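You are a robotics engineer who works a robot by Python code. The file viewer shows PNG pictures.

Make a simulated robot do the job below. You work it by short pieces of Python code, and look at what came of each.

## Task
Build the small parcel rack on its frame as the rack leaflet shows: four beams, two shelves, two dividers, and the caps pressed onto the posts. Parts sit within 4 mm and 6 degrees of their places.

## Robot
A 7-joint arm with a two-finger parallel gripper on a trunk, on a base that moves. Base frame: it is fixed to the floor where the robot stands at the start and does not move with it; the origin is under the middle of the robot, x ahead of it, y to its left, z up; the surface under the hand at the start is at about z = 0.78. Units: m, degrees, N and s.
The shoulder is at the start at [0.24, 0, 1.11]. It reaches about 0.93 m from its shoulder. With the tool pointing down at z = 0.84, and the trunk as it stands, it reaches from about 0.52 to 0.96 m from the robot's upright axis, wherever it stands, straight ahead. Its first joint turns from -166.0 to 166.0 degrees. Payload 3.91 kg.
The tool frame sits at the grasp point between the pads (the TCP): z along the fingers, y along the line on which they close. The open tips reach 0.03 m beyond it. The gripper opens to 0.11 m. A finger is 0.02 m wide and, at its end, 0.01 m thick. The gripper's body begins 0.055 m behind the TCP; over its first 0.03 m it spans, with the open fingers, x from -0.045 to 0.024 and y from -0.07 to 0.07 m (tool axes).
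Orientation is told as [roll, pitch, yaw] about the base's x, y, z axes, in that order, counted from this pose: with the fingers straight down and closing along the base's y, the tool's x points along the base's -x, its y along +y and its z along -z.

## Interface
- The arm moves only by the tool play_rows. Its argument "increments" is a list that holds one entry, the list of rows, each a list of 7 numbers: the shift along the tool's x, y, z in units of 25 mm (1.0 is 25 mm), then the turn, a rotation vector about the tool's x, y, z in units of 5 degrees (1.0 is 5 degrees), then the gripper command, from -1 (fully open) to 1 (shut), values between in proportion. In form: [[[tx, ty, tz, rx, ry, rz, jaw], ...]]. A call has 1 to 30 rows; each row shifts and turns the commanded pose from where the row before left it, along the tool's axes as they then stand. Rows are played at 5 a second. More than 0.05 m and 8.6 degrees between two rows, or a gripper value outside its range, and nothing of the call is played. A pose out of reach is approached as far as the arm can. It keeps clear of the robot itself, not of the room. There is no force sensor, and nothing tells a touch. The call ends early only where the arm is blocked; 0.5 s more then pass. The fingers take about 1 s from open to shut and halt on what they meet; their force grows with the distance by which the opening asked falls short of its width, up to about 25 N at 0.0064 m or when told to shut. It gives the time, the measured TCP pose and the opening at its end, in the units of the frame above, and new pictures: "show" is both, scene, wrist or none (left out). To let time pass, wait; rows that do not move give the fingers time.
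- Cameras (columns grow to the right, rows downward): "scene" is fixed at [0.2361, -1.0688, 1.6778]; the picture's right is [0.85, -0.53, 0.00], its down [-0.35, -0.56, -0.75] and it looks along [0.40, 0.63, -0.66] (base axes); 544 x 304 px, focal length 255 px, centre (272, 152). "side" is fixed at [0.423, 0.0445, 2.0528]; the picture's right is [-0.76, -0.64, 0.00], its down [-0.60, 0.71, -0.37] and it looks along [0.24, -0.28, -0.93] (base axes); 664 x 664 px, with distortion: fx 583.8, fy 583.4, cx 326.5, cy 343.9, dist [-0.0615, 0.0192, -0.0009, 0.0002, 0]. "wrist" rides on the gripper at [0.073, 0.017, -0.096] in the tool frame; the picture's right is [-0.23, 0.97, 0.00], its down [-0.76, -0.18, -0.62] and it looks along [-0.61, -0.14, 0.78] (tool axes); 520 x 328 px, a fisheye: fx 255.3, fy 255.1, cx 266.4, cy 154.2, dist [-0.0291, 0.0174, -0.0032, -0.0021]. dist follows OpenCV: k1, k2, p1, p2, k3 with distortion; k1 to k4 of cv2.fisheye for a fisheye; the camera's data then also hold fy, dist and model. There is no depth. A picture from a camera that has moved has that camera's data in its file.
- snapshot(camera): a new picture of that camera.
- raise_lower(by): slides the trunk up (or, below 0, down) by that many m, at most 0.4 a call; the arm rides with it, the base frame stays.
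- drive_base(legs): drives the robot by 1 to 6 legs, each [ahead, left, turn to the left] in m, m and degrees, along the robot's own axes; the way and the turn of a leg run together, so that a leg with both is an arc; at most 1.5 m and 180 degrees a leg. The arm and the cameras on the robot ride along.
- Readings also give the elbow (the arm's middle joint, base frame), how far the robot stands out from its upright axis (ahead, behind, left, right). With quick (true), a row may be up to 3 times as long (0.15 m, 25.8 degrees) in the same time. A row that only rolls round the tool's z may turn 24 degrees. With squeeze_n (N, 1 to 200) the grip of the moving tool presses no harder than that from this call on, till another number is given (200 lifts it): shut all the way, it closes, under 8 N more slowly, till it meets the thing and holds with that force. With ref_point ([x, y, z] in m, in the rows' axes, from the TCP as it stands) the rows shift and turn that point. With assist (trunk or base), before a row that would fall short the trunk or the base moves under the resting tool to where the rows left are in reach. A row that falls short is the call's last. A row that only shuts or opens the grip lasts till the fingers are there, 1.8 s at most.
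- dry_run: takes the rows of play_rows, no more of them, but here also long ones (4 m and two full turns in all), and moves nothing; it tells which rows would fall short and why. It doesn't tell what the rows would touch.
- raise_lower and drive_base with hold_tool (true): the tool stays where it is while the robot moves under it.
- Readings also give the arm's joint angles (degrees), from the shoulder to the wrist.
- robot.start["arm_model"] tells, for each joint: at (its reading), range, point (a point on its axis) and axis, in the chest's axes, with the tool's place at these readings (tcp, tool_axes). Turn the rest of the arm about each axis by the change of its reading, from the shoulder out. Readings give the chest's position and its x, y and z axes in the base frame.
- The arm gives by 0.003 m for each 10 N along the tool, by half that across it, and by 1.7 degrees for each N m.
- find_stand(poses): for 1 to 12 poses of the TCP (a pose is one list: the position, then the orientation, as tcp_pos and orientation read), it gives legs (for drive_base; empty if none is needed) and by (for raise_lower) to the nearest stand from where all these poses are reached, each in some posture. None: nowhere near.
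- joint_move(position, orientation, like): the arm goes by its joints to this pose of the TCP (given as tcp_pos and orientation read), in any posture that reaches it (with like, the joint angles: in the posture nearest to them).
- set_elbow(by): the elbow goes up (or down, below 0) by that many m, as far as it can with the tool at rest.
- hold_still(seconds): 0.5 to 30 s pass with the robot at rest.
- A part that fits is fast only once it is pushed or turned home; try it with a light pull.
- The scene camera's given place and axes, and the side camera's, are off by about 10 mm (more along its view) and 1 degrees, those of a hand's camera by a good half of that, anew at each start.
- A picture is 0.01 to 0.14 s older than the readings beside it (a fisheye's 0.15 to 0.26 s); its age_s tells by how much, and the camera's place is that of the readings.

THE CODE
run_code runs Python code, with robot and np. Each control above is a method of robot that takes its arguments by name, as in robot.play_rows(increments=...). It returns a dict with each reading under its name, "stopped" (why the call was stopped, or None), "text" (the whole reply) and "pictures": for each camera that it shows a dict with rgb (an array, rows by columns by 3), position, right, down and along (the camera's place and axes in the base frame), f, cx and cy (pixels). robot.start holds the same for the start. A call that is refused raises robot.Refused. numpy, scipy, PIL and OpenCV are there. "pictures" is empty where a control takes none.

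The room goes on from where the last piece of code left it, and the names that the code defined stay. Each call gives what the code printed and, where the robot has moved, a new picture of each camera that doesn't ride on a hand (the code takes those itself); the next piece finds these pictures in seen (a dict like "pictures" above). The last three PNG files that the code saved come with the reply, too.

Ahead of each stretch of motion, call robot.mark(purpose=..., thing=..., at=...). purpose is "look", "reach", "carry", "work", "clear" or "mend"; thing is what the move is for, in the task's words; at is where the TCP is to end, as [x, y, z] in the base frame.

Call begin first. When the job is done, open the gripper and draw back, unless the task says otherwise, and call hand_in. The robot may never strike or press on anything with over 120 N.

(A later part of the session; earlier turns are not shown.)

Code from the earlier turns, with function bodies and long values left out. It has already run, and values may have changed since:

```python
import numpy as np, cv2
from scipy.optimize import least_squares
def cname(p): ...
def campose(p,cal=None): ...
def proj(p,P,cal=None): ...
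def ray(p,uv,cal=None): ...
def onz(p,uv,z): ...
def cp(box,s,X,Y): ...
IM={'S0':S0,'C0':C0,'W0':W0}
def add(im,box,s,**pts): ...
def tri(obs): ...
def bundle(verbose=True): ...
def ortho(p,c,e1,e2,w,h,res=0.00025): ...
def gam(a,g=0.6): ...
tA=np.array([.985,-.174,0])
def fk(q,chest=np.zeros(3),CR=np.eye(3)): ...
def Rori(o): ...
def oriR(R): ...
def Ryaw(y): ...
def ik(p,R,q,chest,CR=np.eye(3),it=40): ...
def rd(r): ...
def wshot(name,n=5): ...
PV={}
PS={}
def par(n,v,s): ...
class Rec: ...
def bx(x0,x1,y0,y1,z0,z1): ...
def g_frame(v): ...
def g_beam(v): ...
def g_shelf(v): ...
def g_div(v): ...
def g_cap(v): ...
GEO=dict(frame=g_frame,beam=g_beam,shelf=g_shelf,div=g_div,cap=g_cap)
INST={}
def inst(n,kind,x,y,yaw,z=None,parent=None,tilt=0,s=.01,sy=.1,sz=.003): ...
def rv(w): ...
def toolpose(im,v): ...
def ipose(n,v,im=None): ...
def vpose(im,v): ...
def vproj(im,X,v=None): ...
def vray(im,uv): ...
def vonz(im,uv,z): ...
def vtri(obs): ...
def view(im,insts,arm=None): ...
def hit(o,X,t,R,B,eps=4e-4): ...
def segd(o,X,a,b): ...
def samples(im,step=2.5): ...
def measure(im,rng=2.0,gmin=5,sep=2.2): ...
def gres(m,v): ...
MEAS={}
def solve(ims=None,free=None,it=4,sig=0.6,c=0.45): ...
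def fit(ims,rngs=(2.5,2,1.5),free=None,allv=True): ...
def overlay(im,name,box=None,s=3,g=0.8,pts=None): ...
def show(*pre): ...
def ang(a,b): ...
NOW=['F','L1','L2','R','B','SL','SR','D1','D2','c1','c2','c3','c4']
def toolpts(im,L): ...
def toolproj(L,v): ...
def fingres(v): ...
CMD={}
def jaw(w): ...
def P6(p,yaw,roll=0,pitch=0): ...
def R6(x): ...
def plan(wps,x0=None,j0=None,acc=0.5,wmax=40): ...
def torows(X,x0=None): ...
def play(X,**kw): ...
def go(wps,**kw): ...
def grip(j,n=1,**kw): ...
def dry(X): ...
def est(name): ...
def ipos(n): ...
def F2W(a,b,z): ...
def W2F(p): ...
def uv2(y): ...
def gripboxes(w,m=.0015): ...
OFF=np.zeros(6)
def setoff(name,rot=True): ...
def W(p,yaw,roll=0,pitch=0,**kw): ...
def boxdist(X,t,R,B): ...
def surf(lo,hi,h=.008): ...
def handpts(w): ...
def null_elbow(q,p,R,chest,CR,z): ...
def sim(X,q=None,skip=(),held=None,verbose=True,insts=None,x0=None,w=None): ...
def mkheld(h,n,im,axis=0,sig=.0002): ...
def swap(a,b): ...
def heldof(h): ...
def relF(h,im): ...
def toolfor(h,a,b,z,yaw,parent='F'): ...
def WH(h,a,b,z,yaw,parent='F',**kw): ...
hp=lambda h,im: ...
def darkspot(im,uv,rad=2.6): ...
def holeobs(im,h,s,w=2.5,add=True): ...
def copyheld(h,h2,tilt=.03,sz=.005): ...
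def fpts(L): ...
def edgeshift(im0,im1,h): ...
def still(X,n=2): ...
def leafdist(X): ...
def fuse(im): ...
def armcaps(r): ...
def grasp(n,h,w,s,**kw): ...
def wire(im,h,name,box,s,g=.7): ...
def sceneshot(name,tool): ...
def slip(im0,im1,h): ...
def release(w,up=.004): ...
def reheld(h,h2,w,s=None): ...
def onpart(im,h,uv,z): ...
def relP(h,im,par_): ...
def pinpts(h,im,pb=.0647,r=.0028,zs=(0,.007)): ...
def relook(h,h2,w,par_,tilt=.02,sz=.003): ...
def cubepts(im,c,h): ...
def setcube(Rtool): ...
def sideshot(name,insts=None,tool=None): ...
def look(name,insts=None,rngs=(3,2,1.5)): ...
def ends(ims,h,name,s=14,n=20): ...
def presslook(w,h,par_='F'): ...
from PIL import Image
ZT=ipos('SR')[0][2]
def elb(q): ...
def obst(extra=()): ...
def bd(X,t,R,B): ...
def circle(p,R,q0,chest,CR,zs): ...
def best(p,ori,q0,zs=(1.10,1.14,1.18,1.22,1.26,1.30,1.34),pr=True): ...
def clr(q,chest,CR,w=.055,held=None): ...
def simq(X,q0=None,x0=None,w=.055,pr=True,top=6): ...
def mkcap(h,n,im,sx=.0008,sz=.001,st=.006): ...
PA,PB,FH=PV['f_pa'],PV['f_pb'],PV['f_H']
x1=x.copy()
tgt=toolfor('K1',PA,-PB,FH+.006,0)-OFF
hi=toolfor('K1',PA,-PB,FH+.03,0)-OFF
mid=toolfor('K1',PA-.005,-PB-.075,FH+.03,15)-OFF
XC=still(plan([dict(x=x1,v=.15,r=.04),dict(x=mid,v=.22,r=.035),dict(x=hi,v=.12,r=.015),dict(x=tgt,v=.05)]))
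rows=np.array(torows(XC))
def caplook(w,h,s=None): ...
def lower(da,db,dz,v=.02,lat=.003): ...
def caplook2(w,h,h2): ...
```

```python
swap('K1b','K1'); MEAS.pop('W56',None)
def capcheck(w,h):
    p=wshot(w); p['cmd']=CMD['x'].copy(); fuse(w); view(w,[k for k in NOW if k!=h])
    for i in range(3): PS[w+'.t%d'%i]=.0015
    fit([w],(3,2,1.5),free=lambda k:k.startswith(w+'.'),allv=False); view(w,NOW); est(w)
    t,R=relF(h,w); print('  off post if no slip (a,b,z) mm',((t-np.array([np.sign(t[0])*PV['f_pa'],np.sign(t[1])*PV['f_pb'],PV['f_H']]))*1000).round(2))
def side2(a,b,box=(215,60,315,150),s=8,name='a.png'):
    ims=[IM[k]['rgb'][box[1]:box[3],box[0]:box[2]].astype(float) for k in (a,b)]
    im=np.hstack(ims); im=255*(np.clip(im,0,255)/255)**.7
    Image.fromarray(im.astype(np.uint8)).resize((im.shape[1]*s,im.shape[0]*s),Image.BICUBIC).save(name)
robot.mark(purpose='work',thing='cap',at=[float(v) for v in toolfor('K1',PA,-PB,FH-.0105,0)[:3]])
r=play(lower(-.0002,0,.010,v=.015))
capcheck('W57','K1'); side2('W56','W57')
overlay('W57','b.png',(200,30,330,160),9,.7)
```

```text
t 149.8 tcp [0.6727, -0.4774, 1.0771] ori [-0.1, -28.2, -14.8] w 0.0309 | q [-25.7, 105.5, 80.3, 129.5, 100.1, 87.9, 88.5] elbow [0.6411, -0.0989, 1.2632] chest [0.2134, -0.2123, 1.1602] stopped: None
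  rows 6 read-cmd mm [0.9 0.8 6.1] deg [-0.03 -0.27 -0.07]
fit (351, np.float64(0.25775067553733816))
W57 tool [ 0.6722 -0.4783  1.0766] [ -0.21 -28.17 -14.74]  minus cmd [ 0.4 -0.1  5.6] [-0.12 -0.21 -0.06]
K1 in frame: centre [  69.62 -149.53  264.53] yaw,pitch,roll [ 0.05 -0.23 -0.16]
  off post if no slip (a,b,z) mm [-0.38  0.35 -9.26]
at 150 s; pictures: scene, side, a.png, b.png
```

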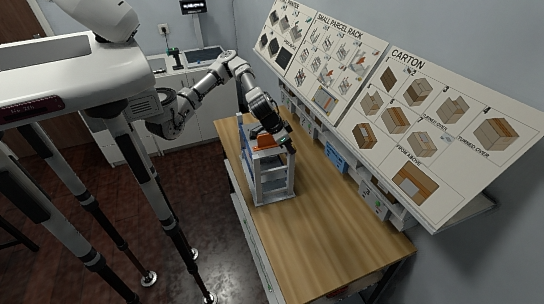

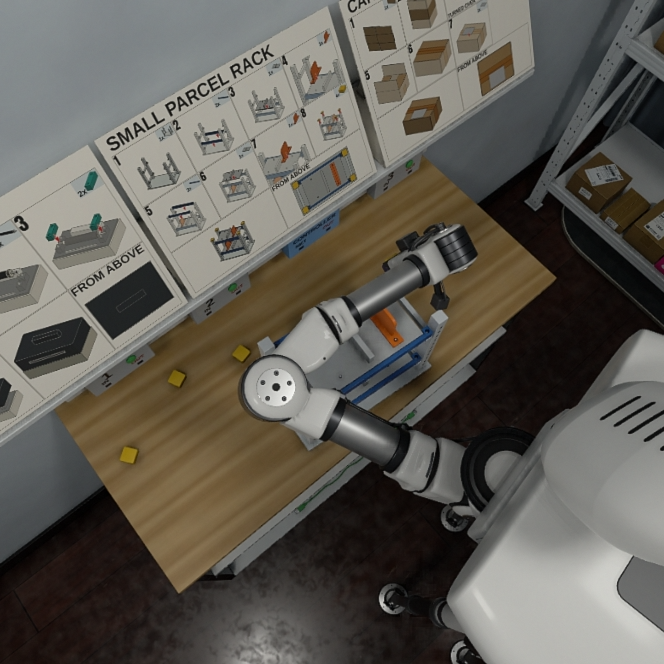

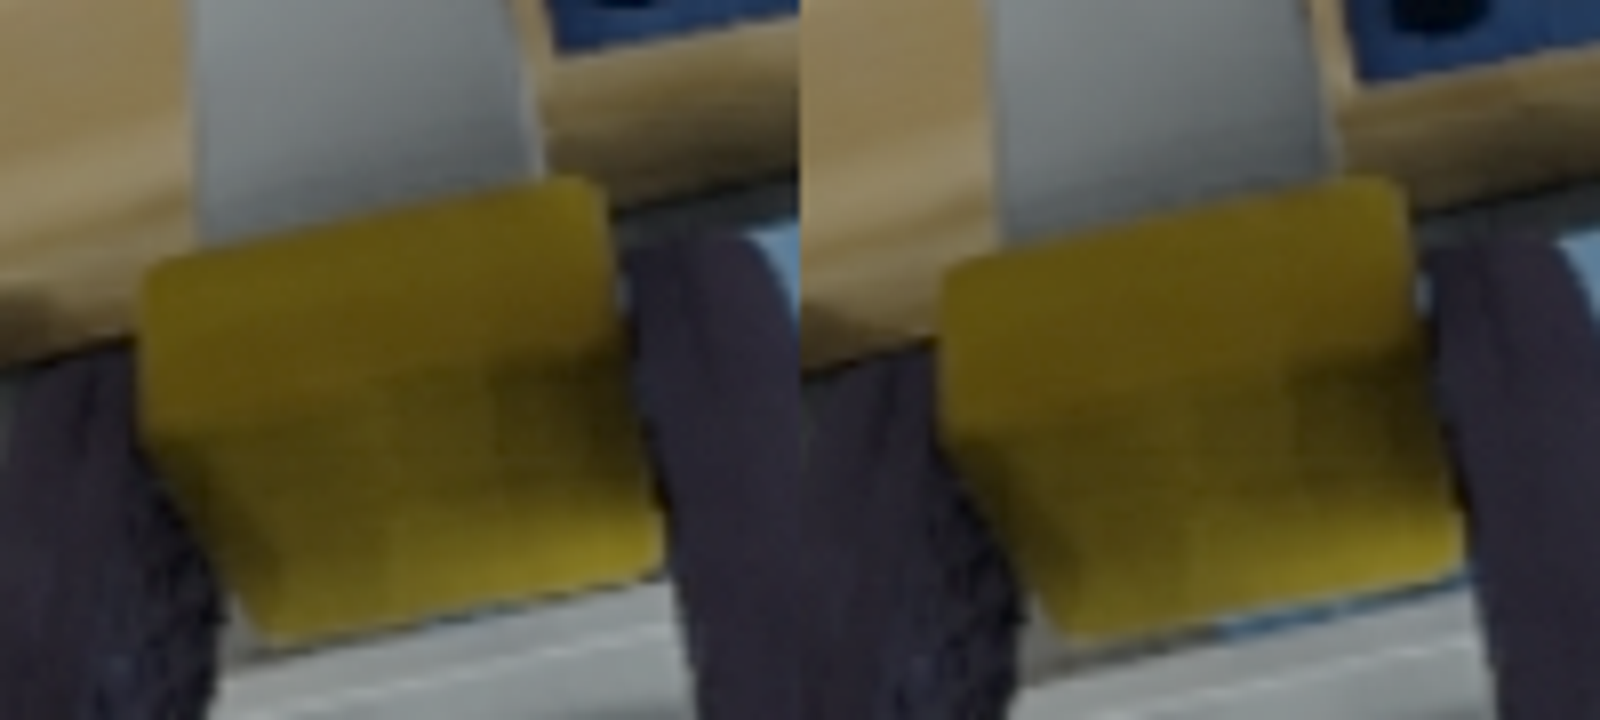

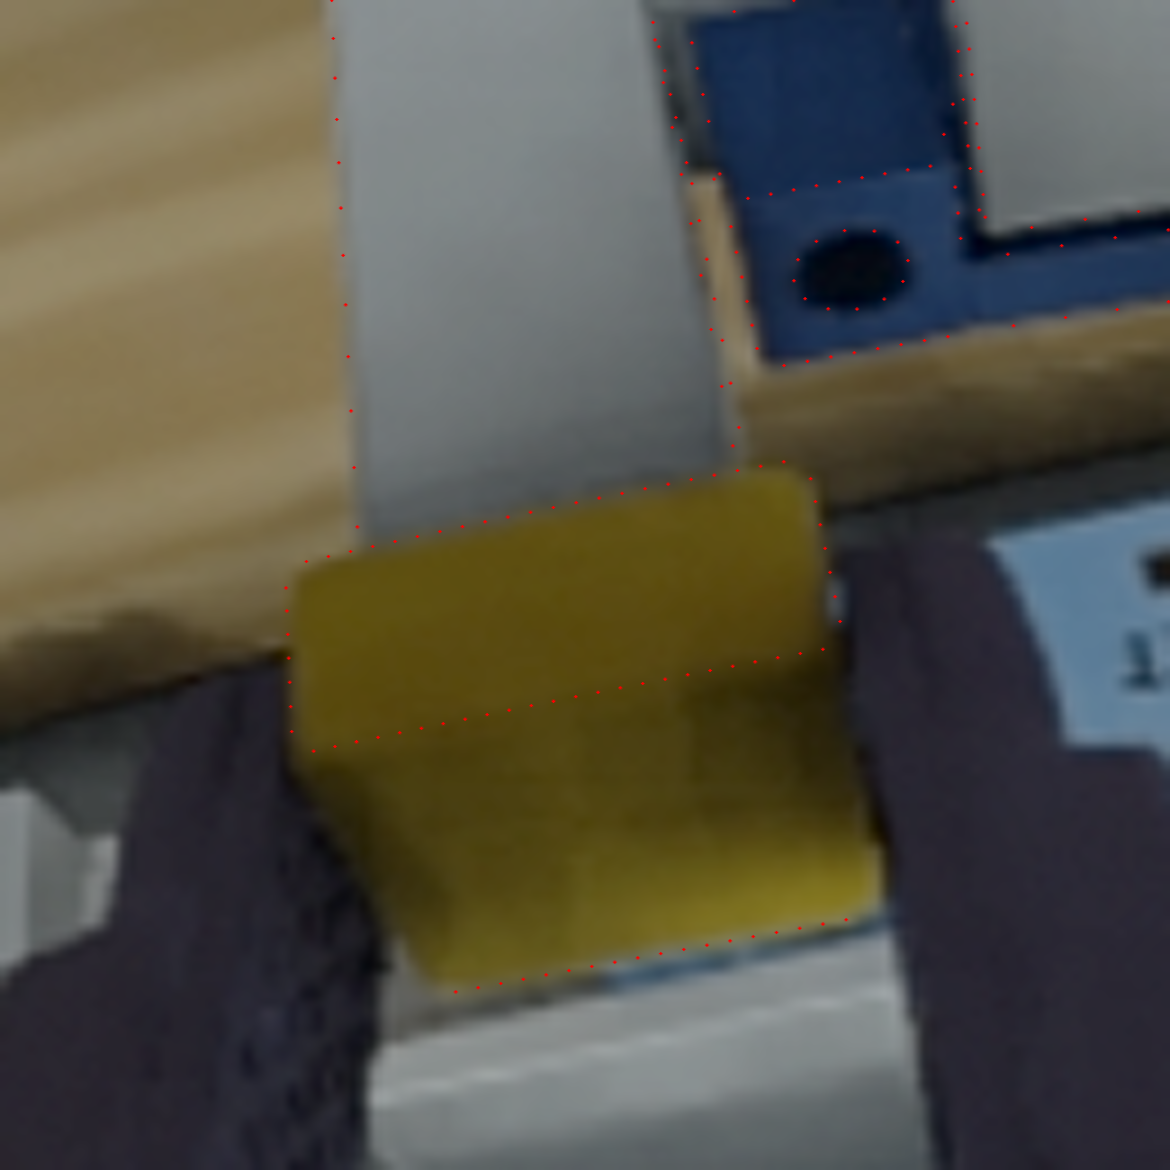

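```python
def raise_(dz,v=.02):
    x=CMD['x'].copy(); x[2]+=dz; return still(plan([dict(x=x,v=v)]))
r=play(raise_(.0098))
capcheck('W58','K1'); side2('W57','W58')
sideshot('S40',tool='W58'); overlay('S40','b.png',(230,230,480,480),5)
```

```text
t 150.9 tcp [0.6731, -0.4783, 1.0776] ori [0.0, -28.1, -14.9] w 0.0309 | q [-25.5, 104.8, 80.0, 129.4, 100.3, 88.6, 88.7] elbow [0.6435, -0.0986, 1.2593] chest [0.2138, -0.2113, 1.1615] stopped: None
  rows 5 read-cmd mm [ 1.3 -0.1 -3.2] deg [ 0.08 -0.2  -0.13]
fit (260, np.float64(0.2656369470359826))
W58 tool [ 0.6712 -0.4783  1.0786] [ -0.01 -28.03 -14.79]  minus cmd [-0.6 -0.1 -2.2] [ 0.09 -0.12 -0.02]
K1 in frame: centre [  68.59 -149.68  266.5 ] yaw,pitch,roll [ 0.09 -0.09  0.02]
  off post if no slip (a,b,z) mm [-1.41  0.2  -7.3 ]
at 151 s; pictures: scene, side, a.png, b.png
```

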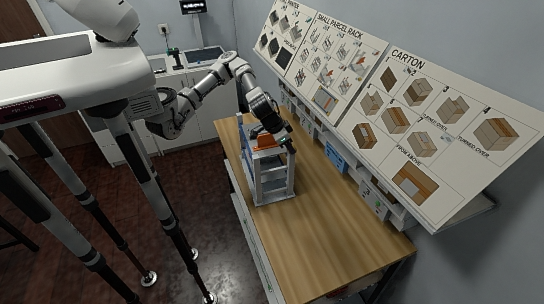

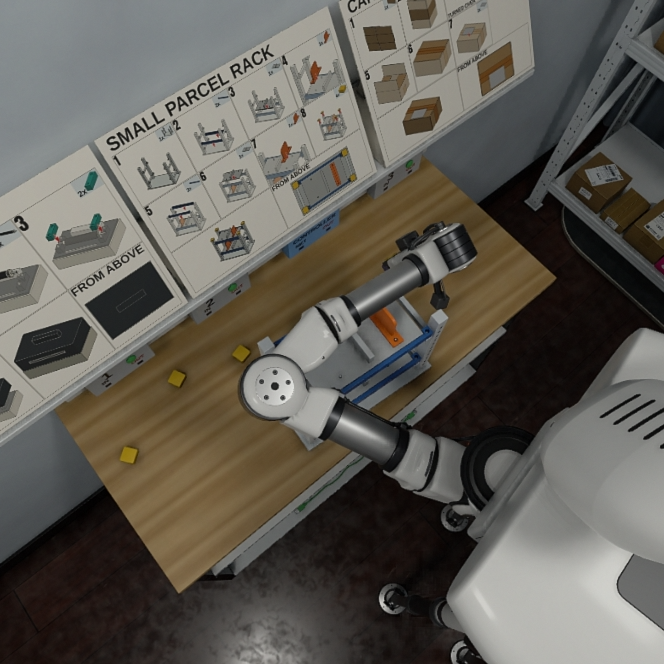

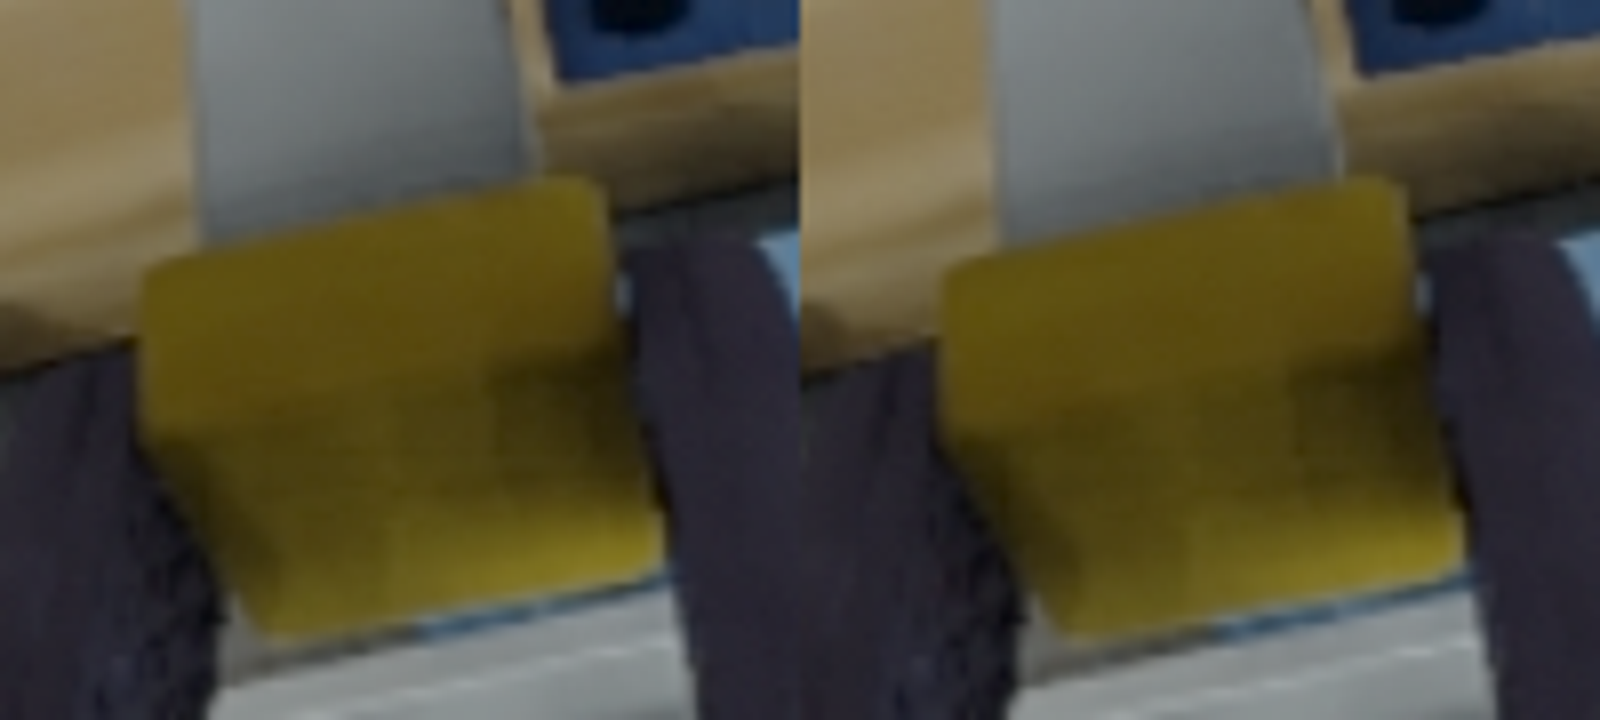

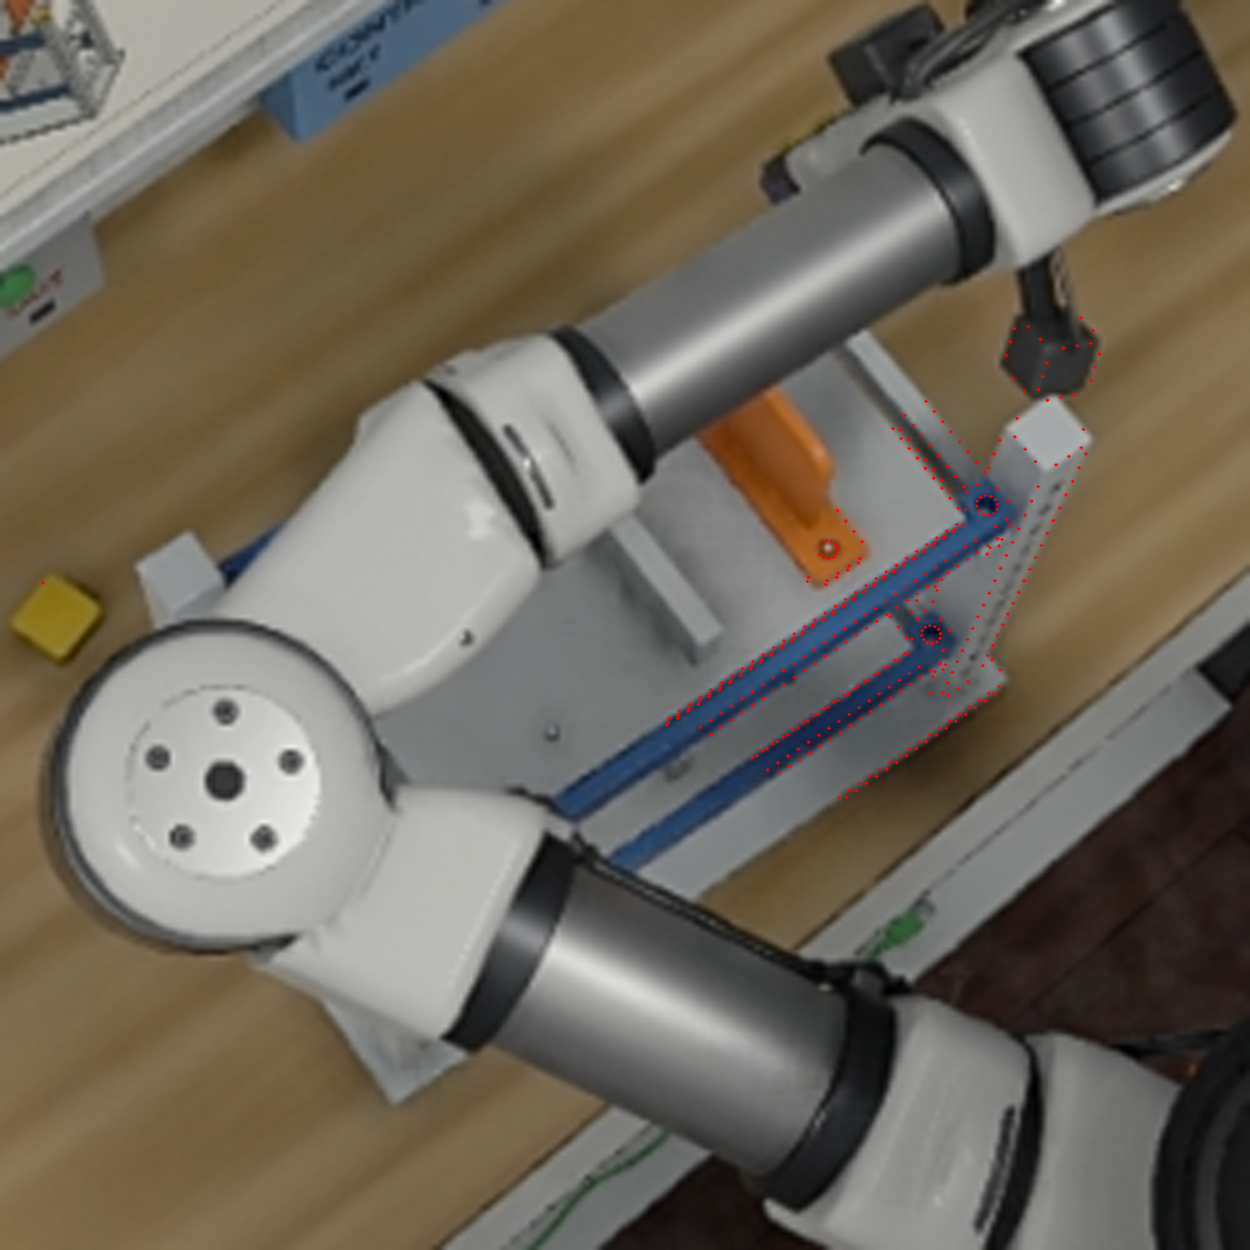

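```python
import cv2
def gray(k):
    g=IM[k]['rgb'].astype(np.float32).mean(2); g=np.log(g+8); g=g-cv2.GaussianBlur(g,(0,0),8); return np.clip(128+g*160,0,255).astype(np.uint8)
def allboxes():
    L=[]
    for n in NOW:
        if INST[n].get('parent')=='tool': continue
        t,R=ipose(n,PV); L.append((n,t,R,np.array(GEO[INST[n]['kind']](PV)[0],float)))
    return L
def depth(o,d):
    bestt=np.inf; nm=None
    for n,t,R,B in allboxes():
        oo=(o-t)@R; dd=d@R; dd=np.where(np.abs(dd)<1e-9,1e-9,dd)
        t1=(B[:,0]-.001-oo)/dd; t2=(B[:,1]+.001-oo)/dd; lo=np.minimum(t1,t2).max(1); hi=np.maximum(t1,t2).min(1)
        ok=(lo<hi)&(lo>0)
        if ok.any() and lo[ok].min()<bestt: bestt=lo[ok].min(); nm=n
    if nm is None:
        ts=[]
        if d[2]<0: ts.append((ZT-o[2])/d[2])
        if d@tA>0: ts.append((1.05-o@tA)/(d@tA))
        bestt=min(ts) if ts else 2.; nm='bg'
    return bestt,nm
def motion(a,b,mask=None,pr=True):
    ga,gb=gray(a),gray(b); m=np.full(ga.shape,255,np.uint8)
    poly=np.array([[150,232],[175,140],[205,95],[228,82],[296,72],[320,80],[375,175],[460,155],[520,235],[520,328],[0,328],[60,240]],np.int32); cv2.fillPoly(m,[poly],0)
    yy,xx=np.mgrid[:328,:520]; m[np.hypot(xx-266,yy-154)>262]=0; m[:4]=0
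    p0=cv2.goodFeaturesToTrack(ga,150,.04,6,mask=m)
    p1,st,er=cv2.calcOpticalFlowPyrLK(ga,gb,p0,None,winSize=(13,13),maxLevel=2,criteria=(3,50,.001))
    pb,st2,_=cv2.calcOpticalFlowPyrLK(gb,ga,p1,None,winSize=(13,13),maxLevel=2,criteria=(3,50,.001))
    ok=(st[:,0]==1)&(np.linalg.norm(pb-p0,axis=2)[:,0]<.15); p0=p0[ok,0].astype(float); p1=p1[ok,0].astype(float)
    X=[];nm=[];D1=[]
    for u,u1 in zip(p0,p1):
        o,d=vray(a,u); d=np.ravel(d); d=d/np.linalg.norm(d); t,n=depth(o,d); X.append(o+t*d); nm.append(n); d1=np.ravel(vray(a,u1)[1]); D1.append(d1/np.linalg.norm(d1))
    X=np.array(X); D1=np.array(D1); nm=np.array(nm); tt,Rt=toolpose(a,PV); c=tt+Rt[:,2]*.028
    def res(v):
        R=rv(v[3:]/1000); Y=(X-c-v[:3]/1000)@R+c-o; Y/=np.linalg.norm(Y,axis=1)[:,None]; return ((Y-D1)*255).ravel()
    s=least_squares(res,np.zeros(6),loss='cauchy',f_scale=.12); t0,R0=ipose('F',PV)
    C=np.linalg.inv(s.jac.T@s.jac)*.12**2
    if pr: print(a,'->',b,'fingertips moved (a,b,z) mm',(s.x[:3]@R0).round(2),'sd',np.sqrt(np.diag(C)[:3]).round(2),'rot deg',np.degrees(s.x[3:]/1000).round(2),'n rack/bg',(nm!='bg').sum(),(nm=='bg').sum(),'med res %.2f'%np.median(np.abs(res(s.x))))
    return s.x[:3]@R0
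for a,b in [('W55','W56'),('W56','W57'),('W57','W58'),('W56','W58')]: motion(a,b)
```

```text
W55 -> W56 fingertips moved (a,b,z) mm [  1.58  -0.14 -10.33] sd [0.1  0.05 0.1 ] rot deg [-0.35  0.52  0.1 ] n rack/bg 10 96 med res 0.25
W56 -> W57 fingertips moved (a,b,z) mm [-0.92  0.06 -2.48] sd [0.08 0.04 0.08] rot deg [ 0.2  -0.15  0.15] n rack/bg 22 90 med res 0.11
W57 -> W58 fingertips moved (a,b,z) mm [ 0.62 -0.22  0.28] sd [0.06 0.03 0.06] rot deg [ 0.13  0.15 -0.02] n rack/bg 24 102 med res 0.06
W56 -> W58 fingertips moved (a,b,z) mm [ 0.01 -0.15 -2.26] sd [0.06 0.04 0.06] rot deg [ 0.31 -0.    0.17] n rack/bg 23 92 med res 0.09
at 151 s; pictures: none, as the robot has not moved
```

```python
r=play(raise_(.0022))
capcheck('W59','K1'); side2('W58','W59'); motion('W58','W59'); motion('W57','W59')
```

```text
t 152.2 tcp [0.6715, -0.4791, 1.0812] ori [-0.1, -27.8, -14.9] w 0.0309 | q [-25.4, 105.0, 79.4, 129.1, 99.7, 88.8, 89.0] elbow [0.6458, -0.0995, 1.2601] chest [0.2135, -0.2112, 1.1616] stopped: None
  rows 3 read-cmd mm [-0.3 -0.9 -1.8] deg [ 0.07  0.12 -0.17]
fit (349, np.float64(0.24857897605288137))
W59 tool [ 0.6725 -0.4795  1.0821] [ -0.18 -27.86 -14.82]  minus cmd [ 0.7 -1.2 -0.9] [-0.01  0.07 -0.12]
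K1 in frame: centre [  70.06 -150.58  269.96] yaw,pitch,roll [-0.01  0.08 -0.13]
  off post if no slip (a,b,z) mm [ 0.06 -0.7  -3.84]
W58 -> W59 fingertips moved (a,b,z) mm [-0.54 -0.84  5.3 ] sd [0.07 0.06 0.08] rot deg [-0.09  0.06 -0.08] n rack/bg 19 94 med res 0.11
W57 -> W59 fingertips moved (a,b,z) mm [-0.05 -1.1   5.77] sd [0.08 0.04 0.1 ] rot deg [ 0.02  0.23 -0.09] n rack/bg 19 93 med res 0.15
at 152 s; pictures: scene, side, a.png
```

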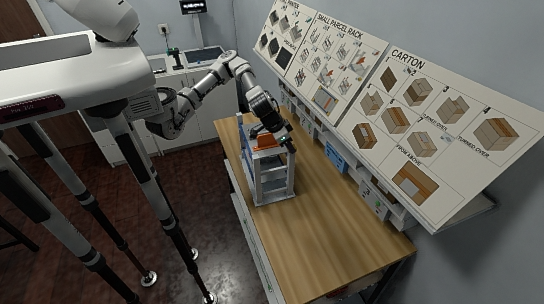

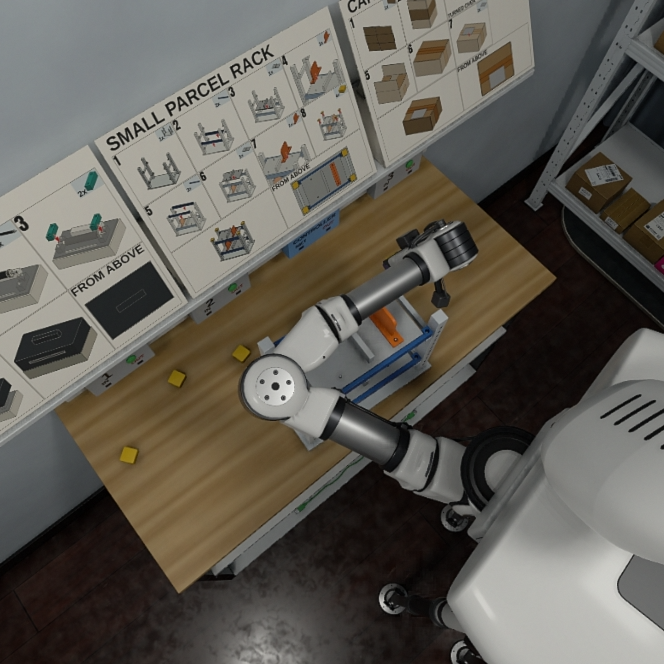

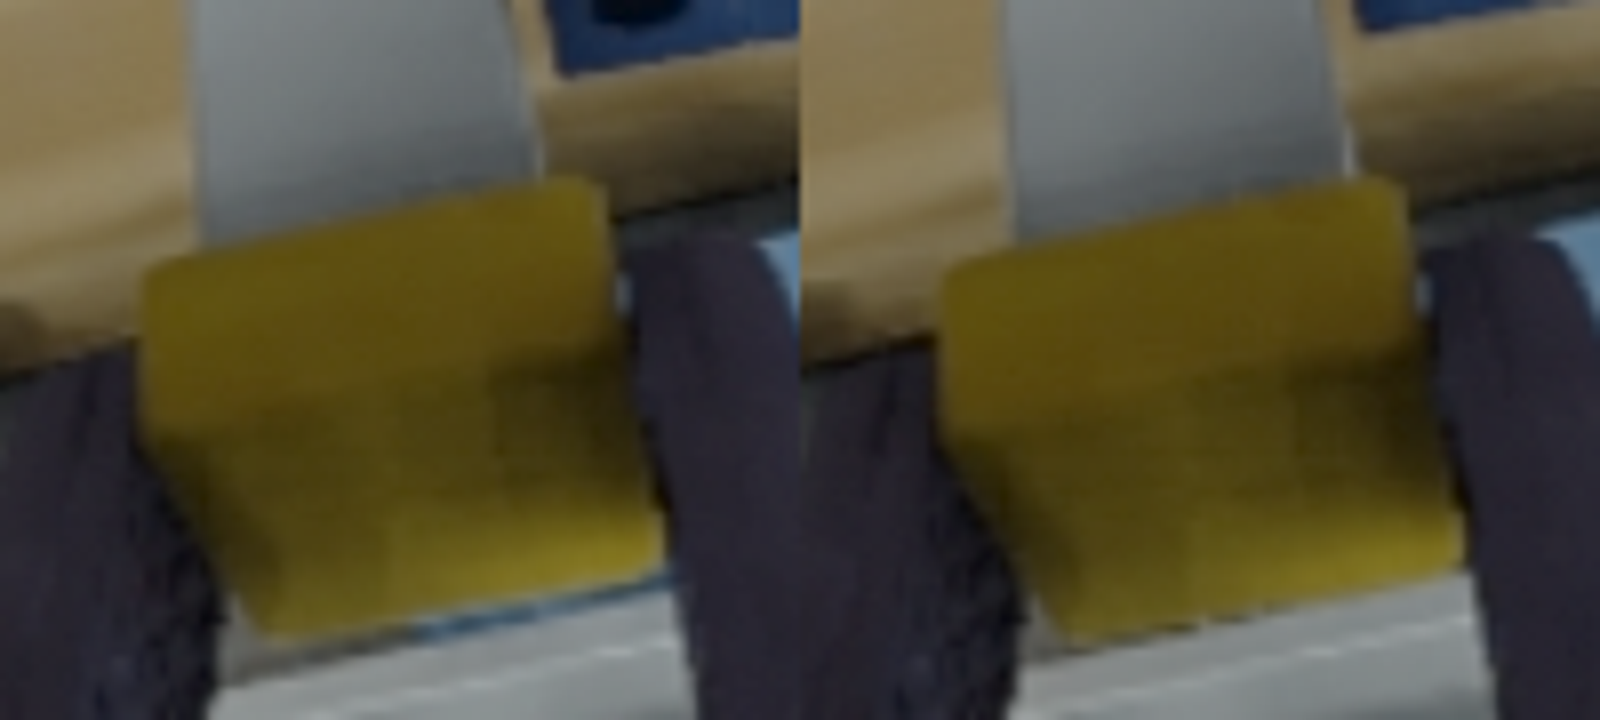

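```python
robot.mark(purpose='mend',thing='cap',at=[float(v) for v in toolfor('K1',PA,-PB,FH-.0095,0)[:3]])
r=play(lower(0,.0004,.012+.002,v=.015))
capcheck('W60','K1'); side2('W57','W60'); motion('W57','W60'); motion('W59','W60')
```

```text
t 153.7 tcp [0.6716, -0.4789, 1.0762] ori [-0.2, -28.6, -14.8] w 0.0309 | q [-25.5, 104.7, 80.4, 129.8, 101.3, 88.2, 88.2] elbow [0.6416, -0.098, 1.2575] chest [0.2113, -0.2122, 1.1619] stopped: None
  rows 7 read-cmd mm [-0.3 -1.1  7.2] deg [-0.22 -0.63 -0.12]
fit (331, np.float64(0.2725472228590402))
W60 tool [ 0.6717 -0.4792  1.0764] [ -0.31 -28.54 -14.73]  minus cmd [-0.2 -1.3  7.4] [-0.3  -0.55 -0.1 ]
K1 in frame: centre [  69.6  -150.58  264.43] yaw,pitch,roll [ 0.01 -0.61 -0.25]
  off post if no slip (a,b,z) mm [-0.4  -0.7  -9.36]
W57 -> W60 fingertips moved (a,b,z) mm [ 0.1  -0.99 -0.02] sd [0.06 0.03 0.06] rot deg [-0.23 -0.37 -0.04] n rack/bg 23 96 med res 0.07
W59 -> W60 fingertips moved (a,b,z) mm [-0.28 -0.03 -5.45] sd [0.08 0.04 0.09] rot deg [-0.22 -0.55  0.03] n rack/bg 17 90 med res 0.15
at 154 s; pictures: scene, side, a.png
```

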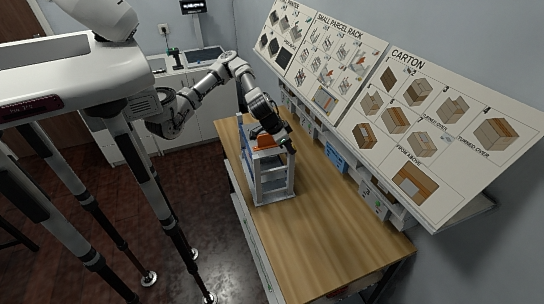

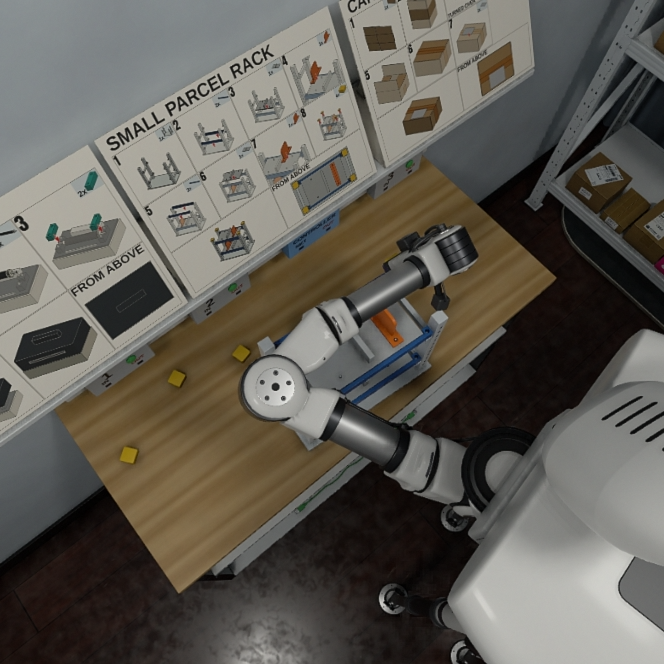

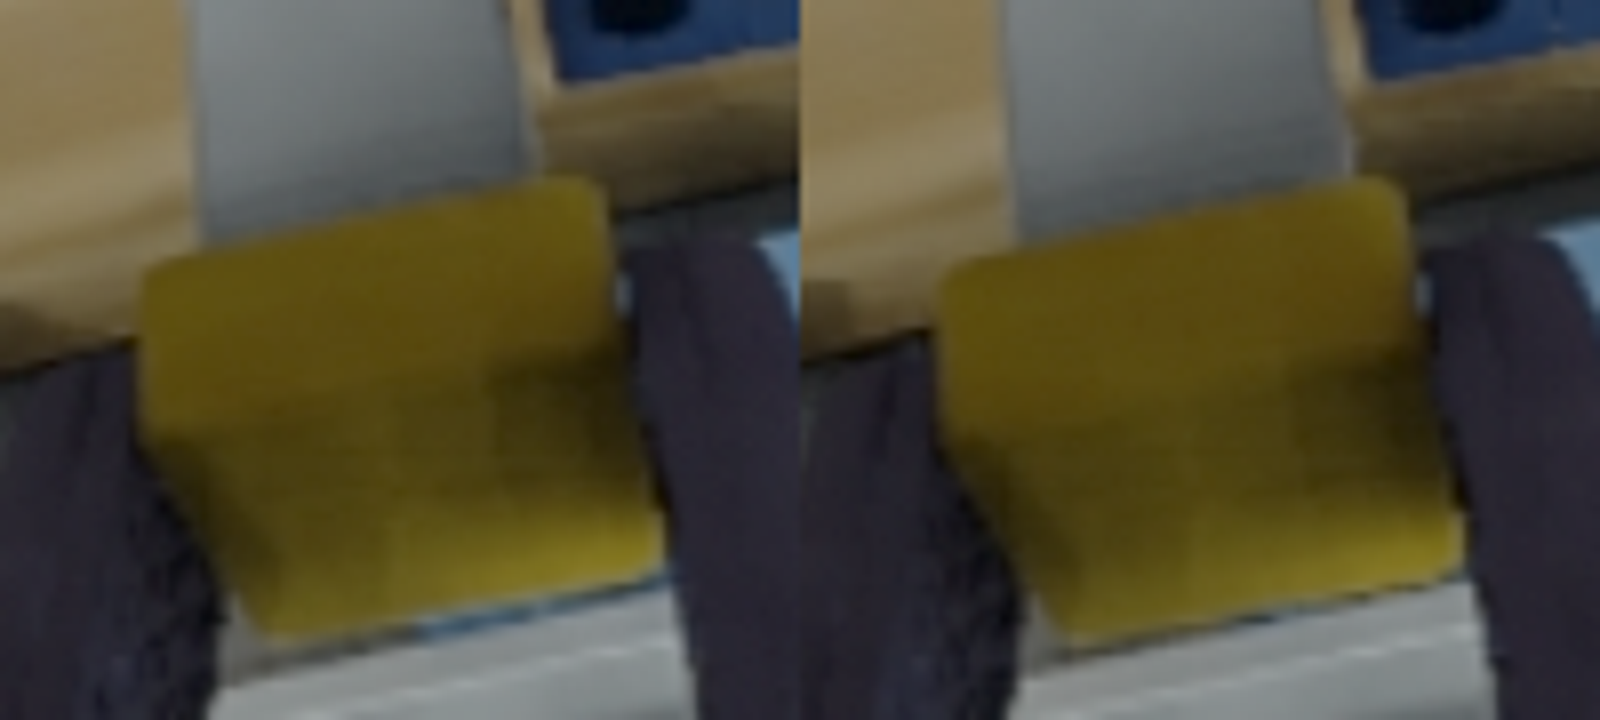

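```python
robot.mark(purpose='work',thing='cap',at=[float(v) for v in toolfor('K1',PA,-PB,FH-.0095,0)[:3]])
r=play(raise_(.011))
capcheck('W61','K1'); m=motion('W60','W61')
```

```text
t 154.8 tcp [0.6728, -0.4792, 1.0765] ori [-0.2, -28.4, -14.8] w 0.0309 | q [-25.8, 104.9, 80.1, 129.7, 100.7, 88.2, 88.5] elbow [0.6405, -0.092, 1.2586] chest [0.2146, -0.2125, 1.1603] stopped: None
  rows 5 read-cmd mm [ 0.9 -1.4 -3.5] deg [-0.17 -0.44 -0.12]
fit (350, np.float64(0.2595972360277295))
W61 tool [ 0.6728 -0.4786  1.0769] [ -0.31 -28.35 -14.74]  minus cmd [ 0.9 -0.8 -3.1] [-0.25 -0.37 -0.11]
K1 in frame: centre [  70.35 -149.77  264.85] yaw,pitch,roll [ 0.   -0.42 -0.25]
  off post if no slip (a,b,z) mm [ 0.34  0.12 -8.94]
W60 -> W61 fingertips moved (a,b,z) mm [0.77 0.81 0.25] sd [0.06 0.03 0.05] rot deg [ 0.09  0.2  -0.01] n rack/bg 25 96 med res 0.08
at 155 s; pictures: scene, side
```

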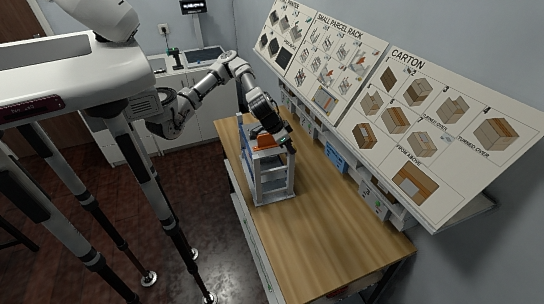

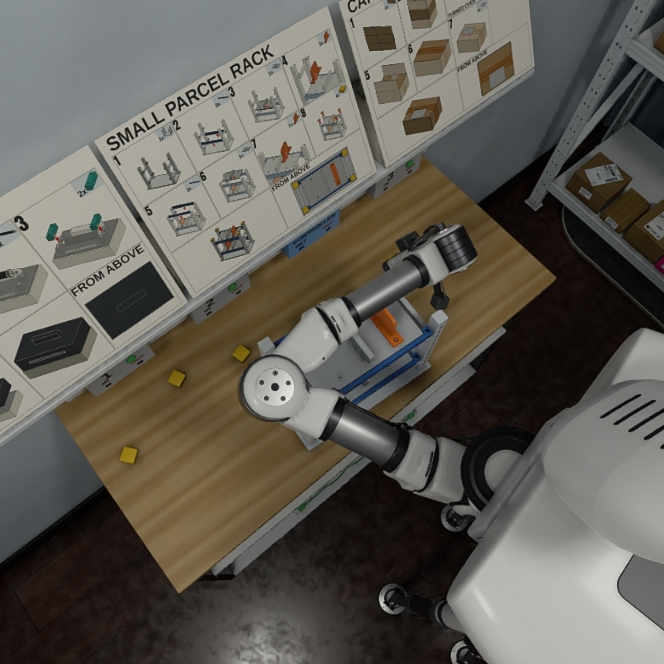

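```python
robot.mark(purpose='clear',thing='cap',at=[float(v) for v in CMD['x'][:3]])
r=grip(jaw(.05))
inst('P1','cap',PA,-PB,0,z=FH-.0093,parent='F',tilt=.01,s=.001,sy=.02,sz=.002); swap('K1','P1')
look('W62'); est('W62'); m=motion('W61','W62'); side2('W61','W62',box=(195,50,335,160),s=6)
```

```text
t 155.6 tcp [0.672, -0.4779, 1.0764] ori [-0.1, -28.1, -14.8] w 0.0501 | q [-25.7, 104.9, 80.0, 129.6, 100.2, 88.4, 88.7] elbow [0.6415, -0.0991, 1.2566] chest [0.2144, -0.2124, 1.1605] stopped: None
  rows 1 read-cmd mm [ 0.1 -0.1 -3.6] deg [-0.01 -0.17 -0.07]
fit (420, np.float64(0.3049199040508718))
W62 tool [ 0.672  -0.478   1.0769] [ -0.17 -28.04 -14.79]  minus cmd [ 0.1 -0.2 -3. ] [-0.05 -0.1  -0.1 ]
W61 -> W62 fingertips moved (a,b,z) mm [-1.17  0.32  0.12] sd [0.05 0.03 0.04] rot deg [0.16 0.21 0.  ] n rack/bg 22 90 med res 0.07
at 156 s; pictures: scene, side, a.png
```

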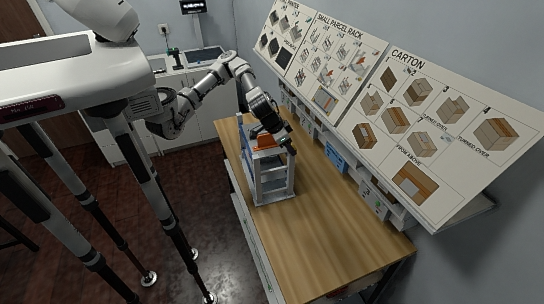

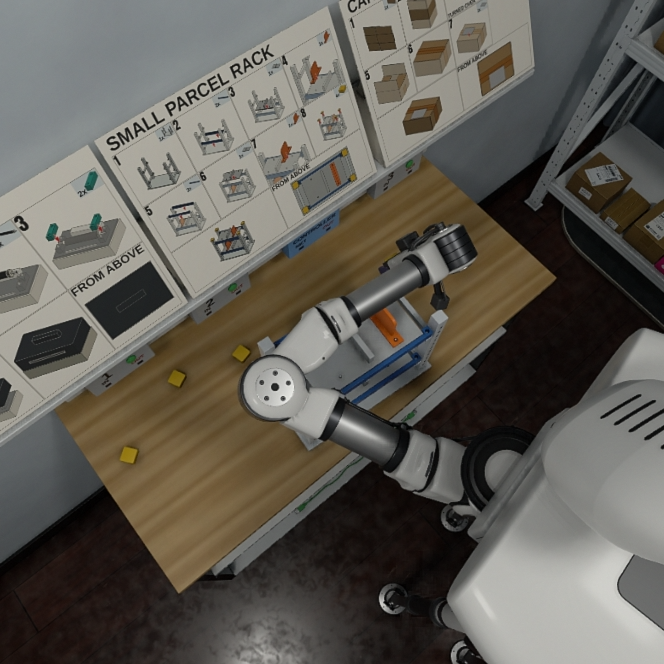

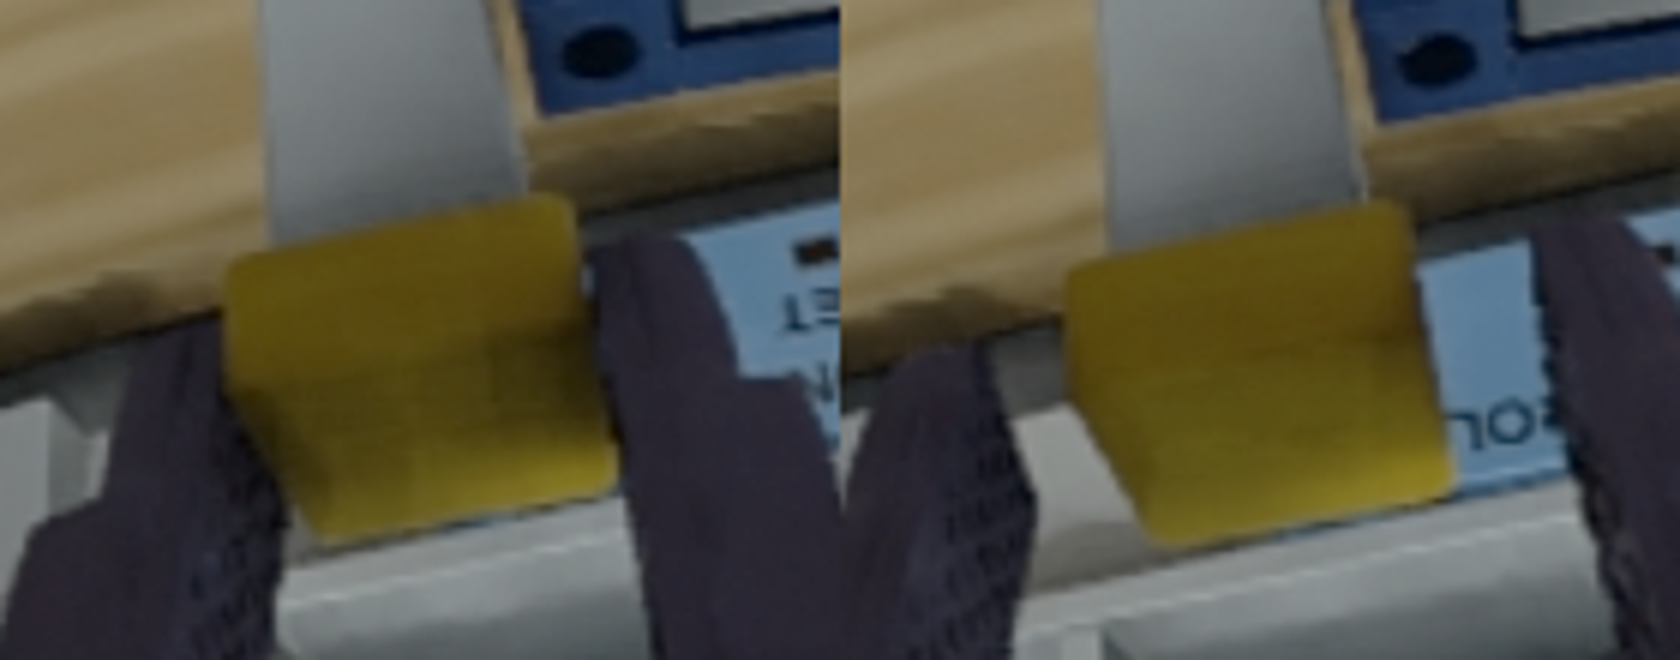

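```python
robot.mark(purpose='work',thing='cap',at=[float(v) for v in CMD['x'][:3]+[0,0,.008]])
r=grip(1,squeeze_n=1.5)
print(r['grip_width'])
p=wshot('W63'); p['cmd']=CMD['x'].copy(); fuse('W63')
r=play(raise_(.006,v=.02))
look('W64',[k for k in NOW if k!='P1']); view('W64',NOW); est('W64'); m=motion('W62','W64'); side2('W63','W64',box=(195,50,335,160),s=6)
overlay('W64','b.png',(200,30,330,160),9,.7)
```

```text
t 158.2 tcp [0.6719, -0.4783, 1.0768] ori [0.0, -27.9, -14.9] w 0.0313 | q [-25.6, 105.0, 80.0, 129.5, 100.1, 88.4, 88.8] elbow [0.6415, -0.0991, 1.2566] chest [0.2144, -0.2124, 1.1605] stopped: None
  rows 1 read-cmd mm [-0.  -0.5 -3.2] deg [ 0.13 -0.   -0.13]
0.0313
t 159.1 tcp [0.6731, -0.4787, 1.0825] ori [-0.1, -27.9, -14.8] w 0.0314 | q [-25.7, 105.3, 79.3, 129.0, 99.4, 88.6, 89.2] elbow [0.6398, -0.0953, 1.2637] chest [0.2145, -0.2124, 1.1605] stopped: None
  rows 4 read-cmd mm [ 1.2 -0.9 -3.5] deg [ 0.04  0.02 -0.07]
fit (349, np.float64(0.26977258136160753))
W64 tool [ 0.6728 -0.479   1.083 ] [ -0.2  -27.85 -14.81]  minus cmd [ 0.9 -1.2 -2.9] [-0.03  0.09 -0.14]
W62 -> W64 fingertips moved (a,b,z) mm [ 0.88 -0.67  5.78] sd [0.08 0.04 0.09] rot deg [ 0.08  0.1  -0.06] n rack/bg 20 86 med res 0.18
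at 159 s; pictures: scene, side, a.png, b.png
```

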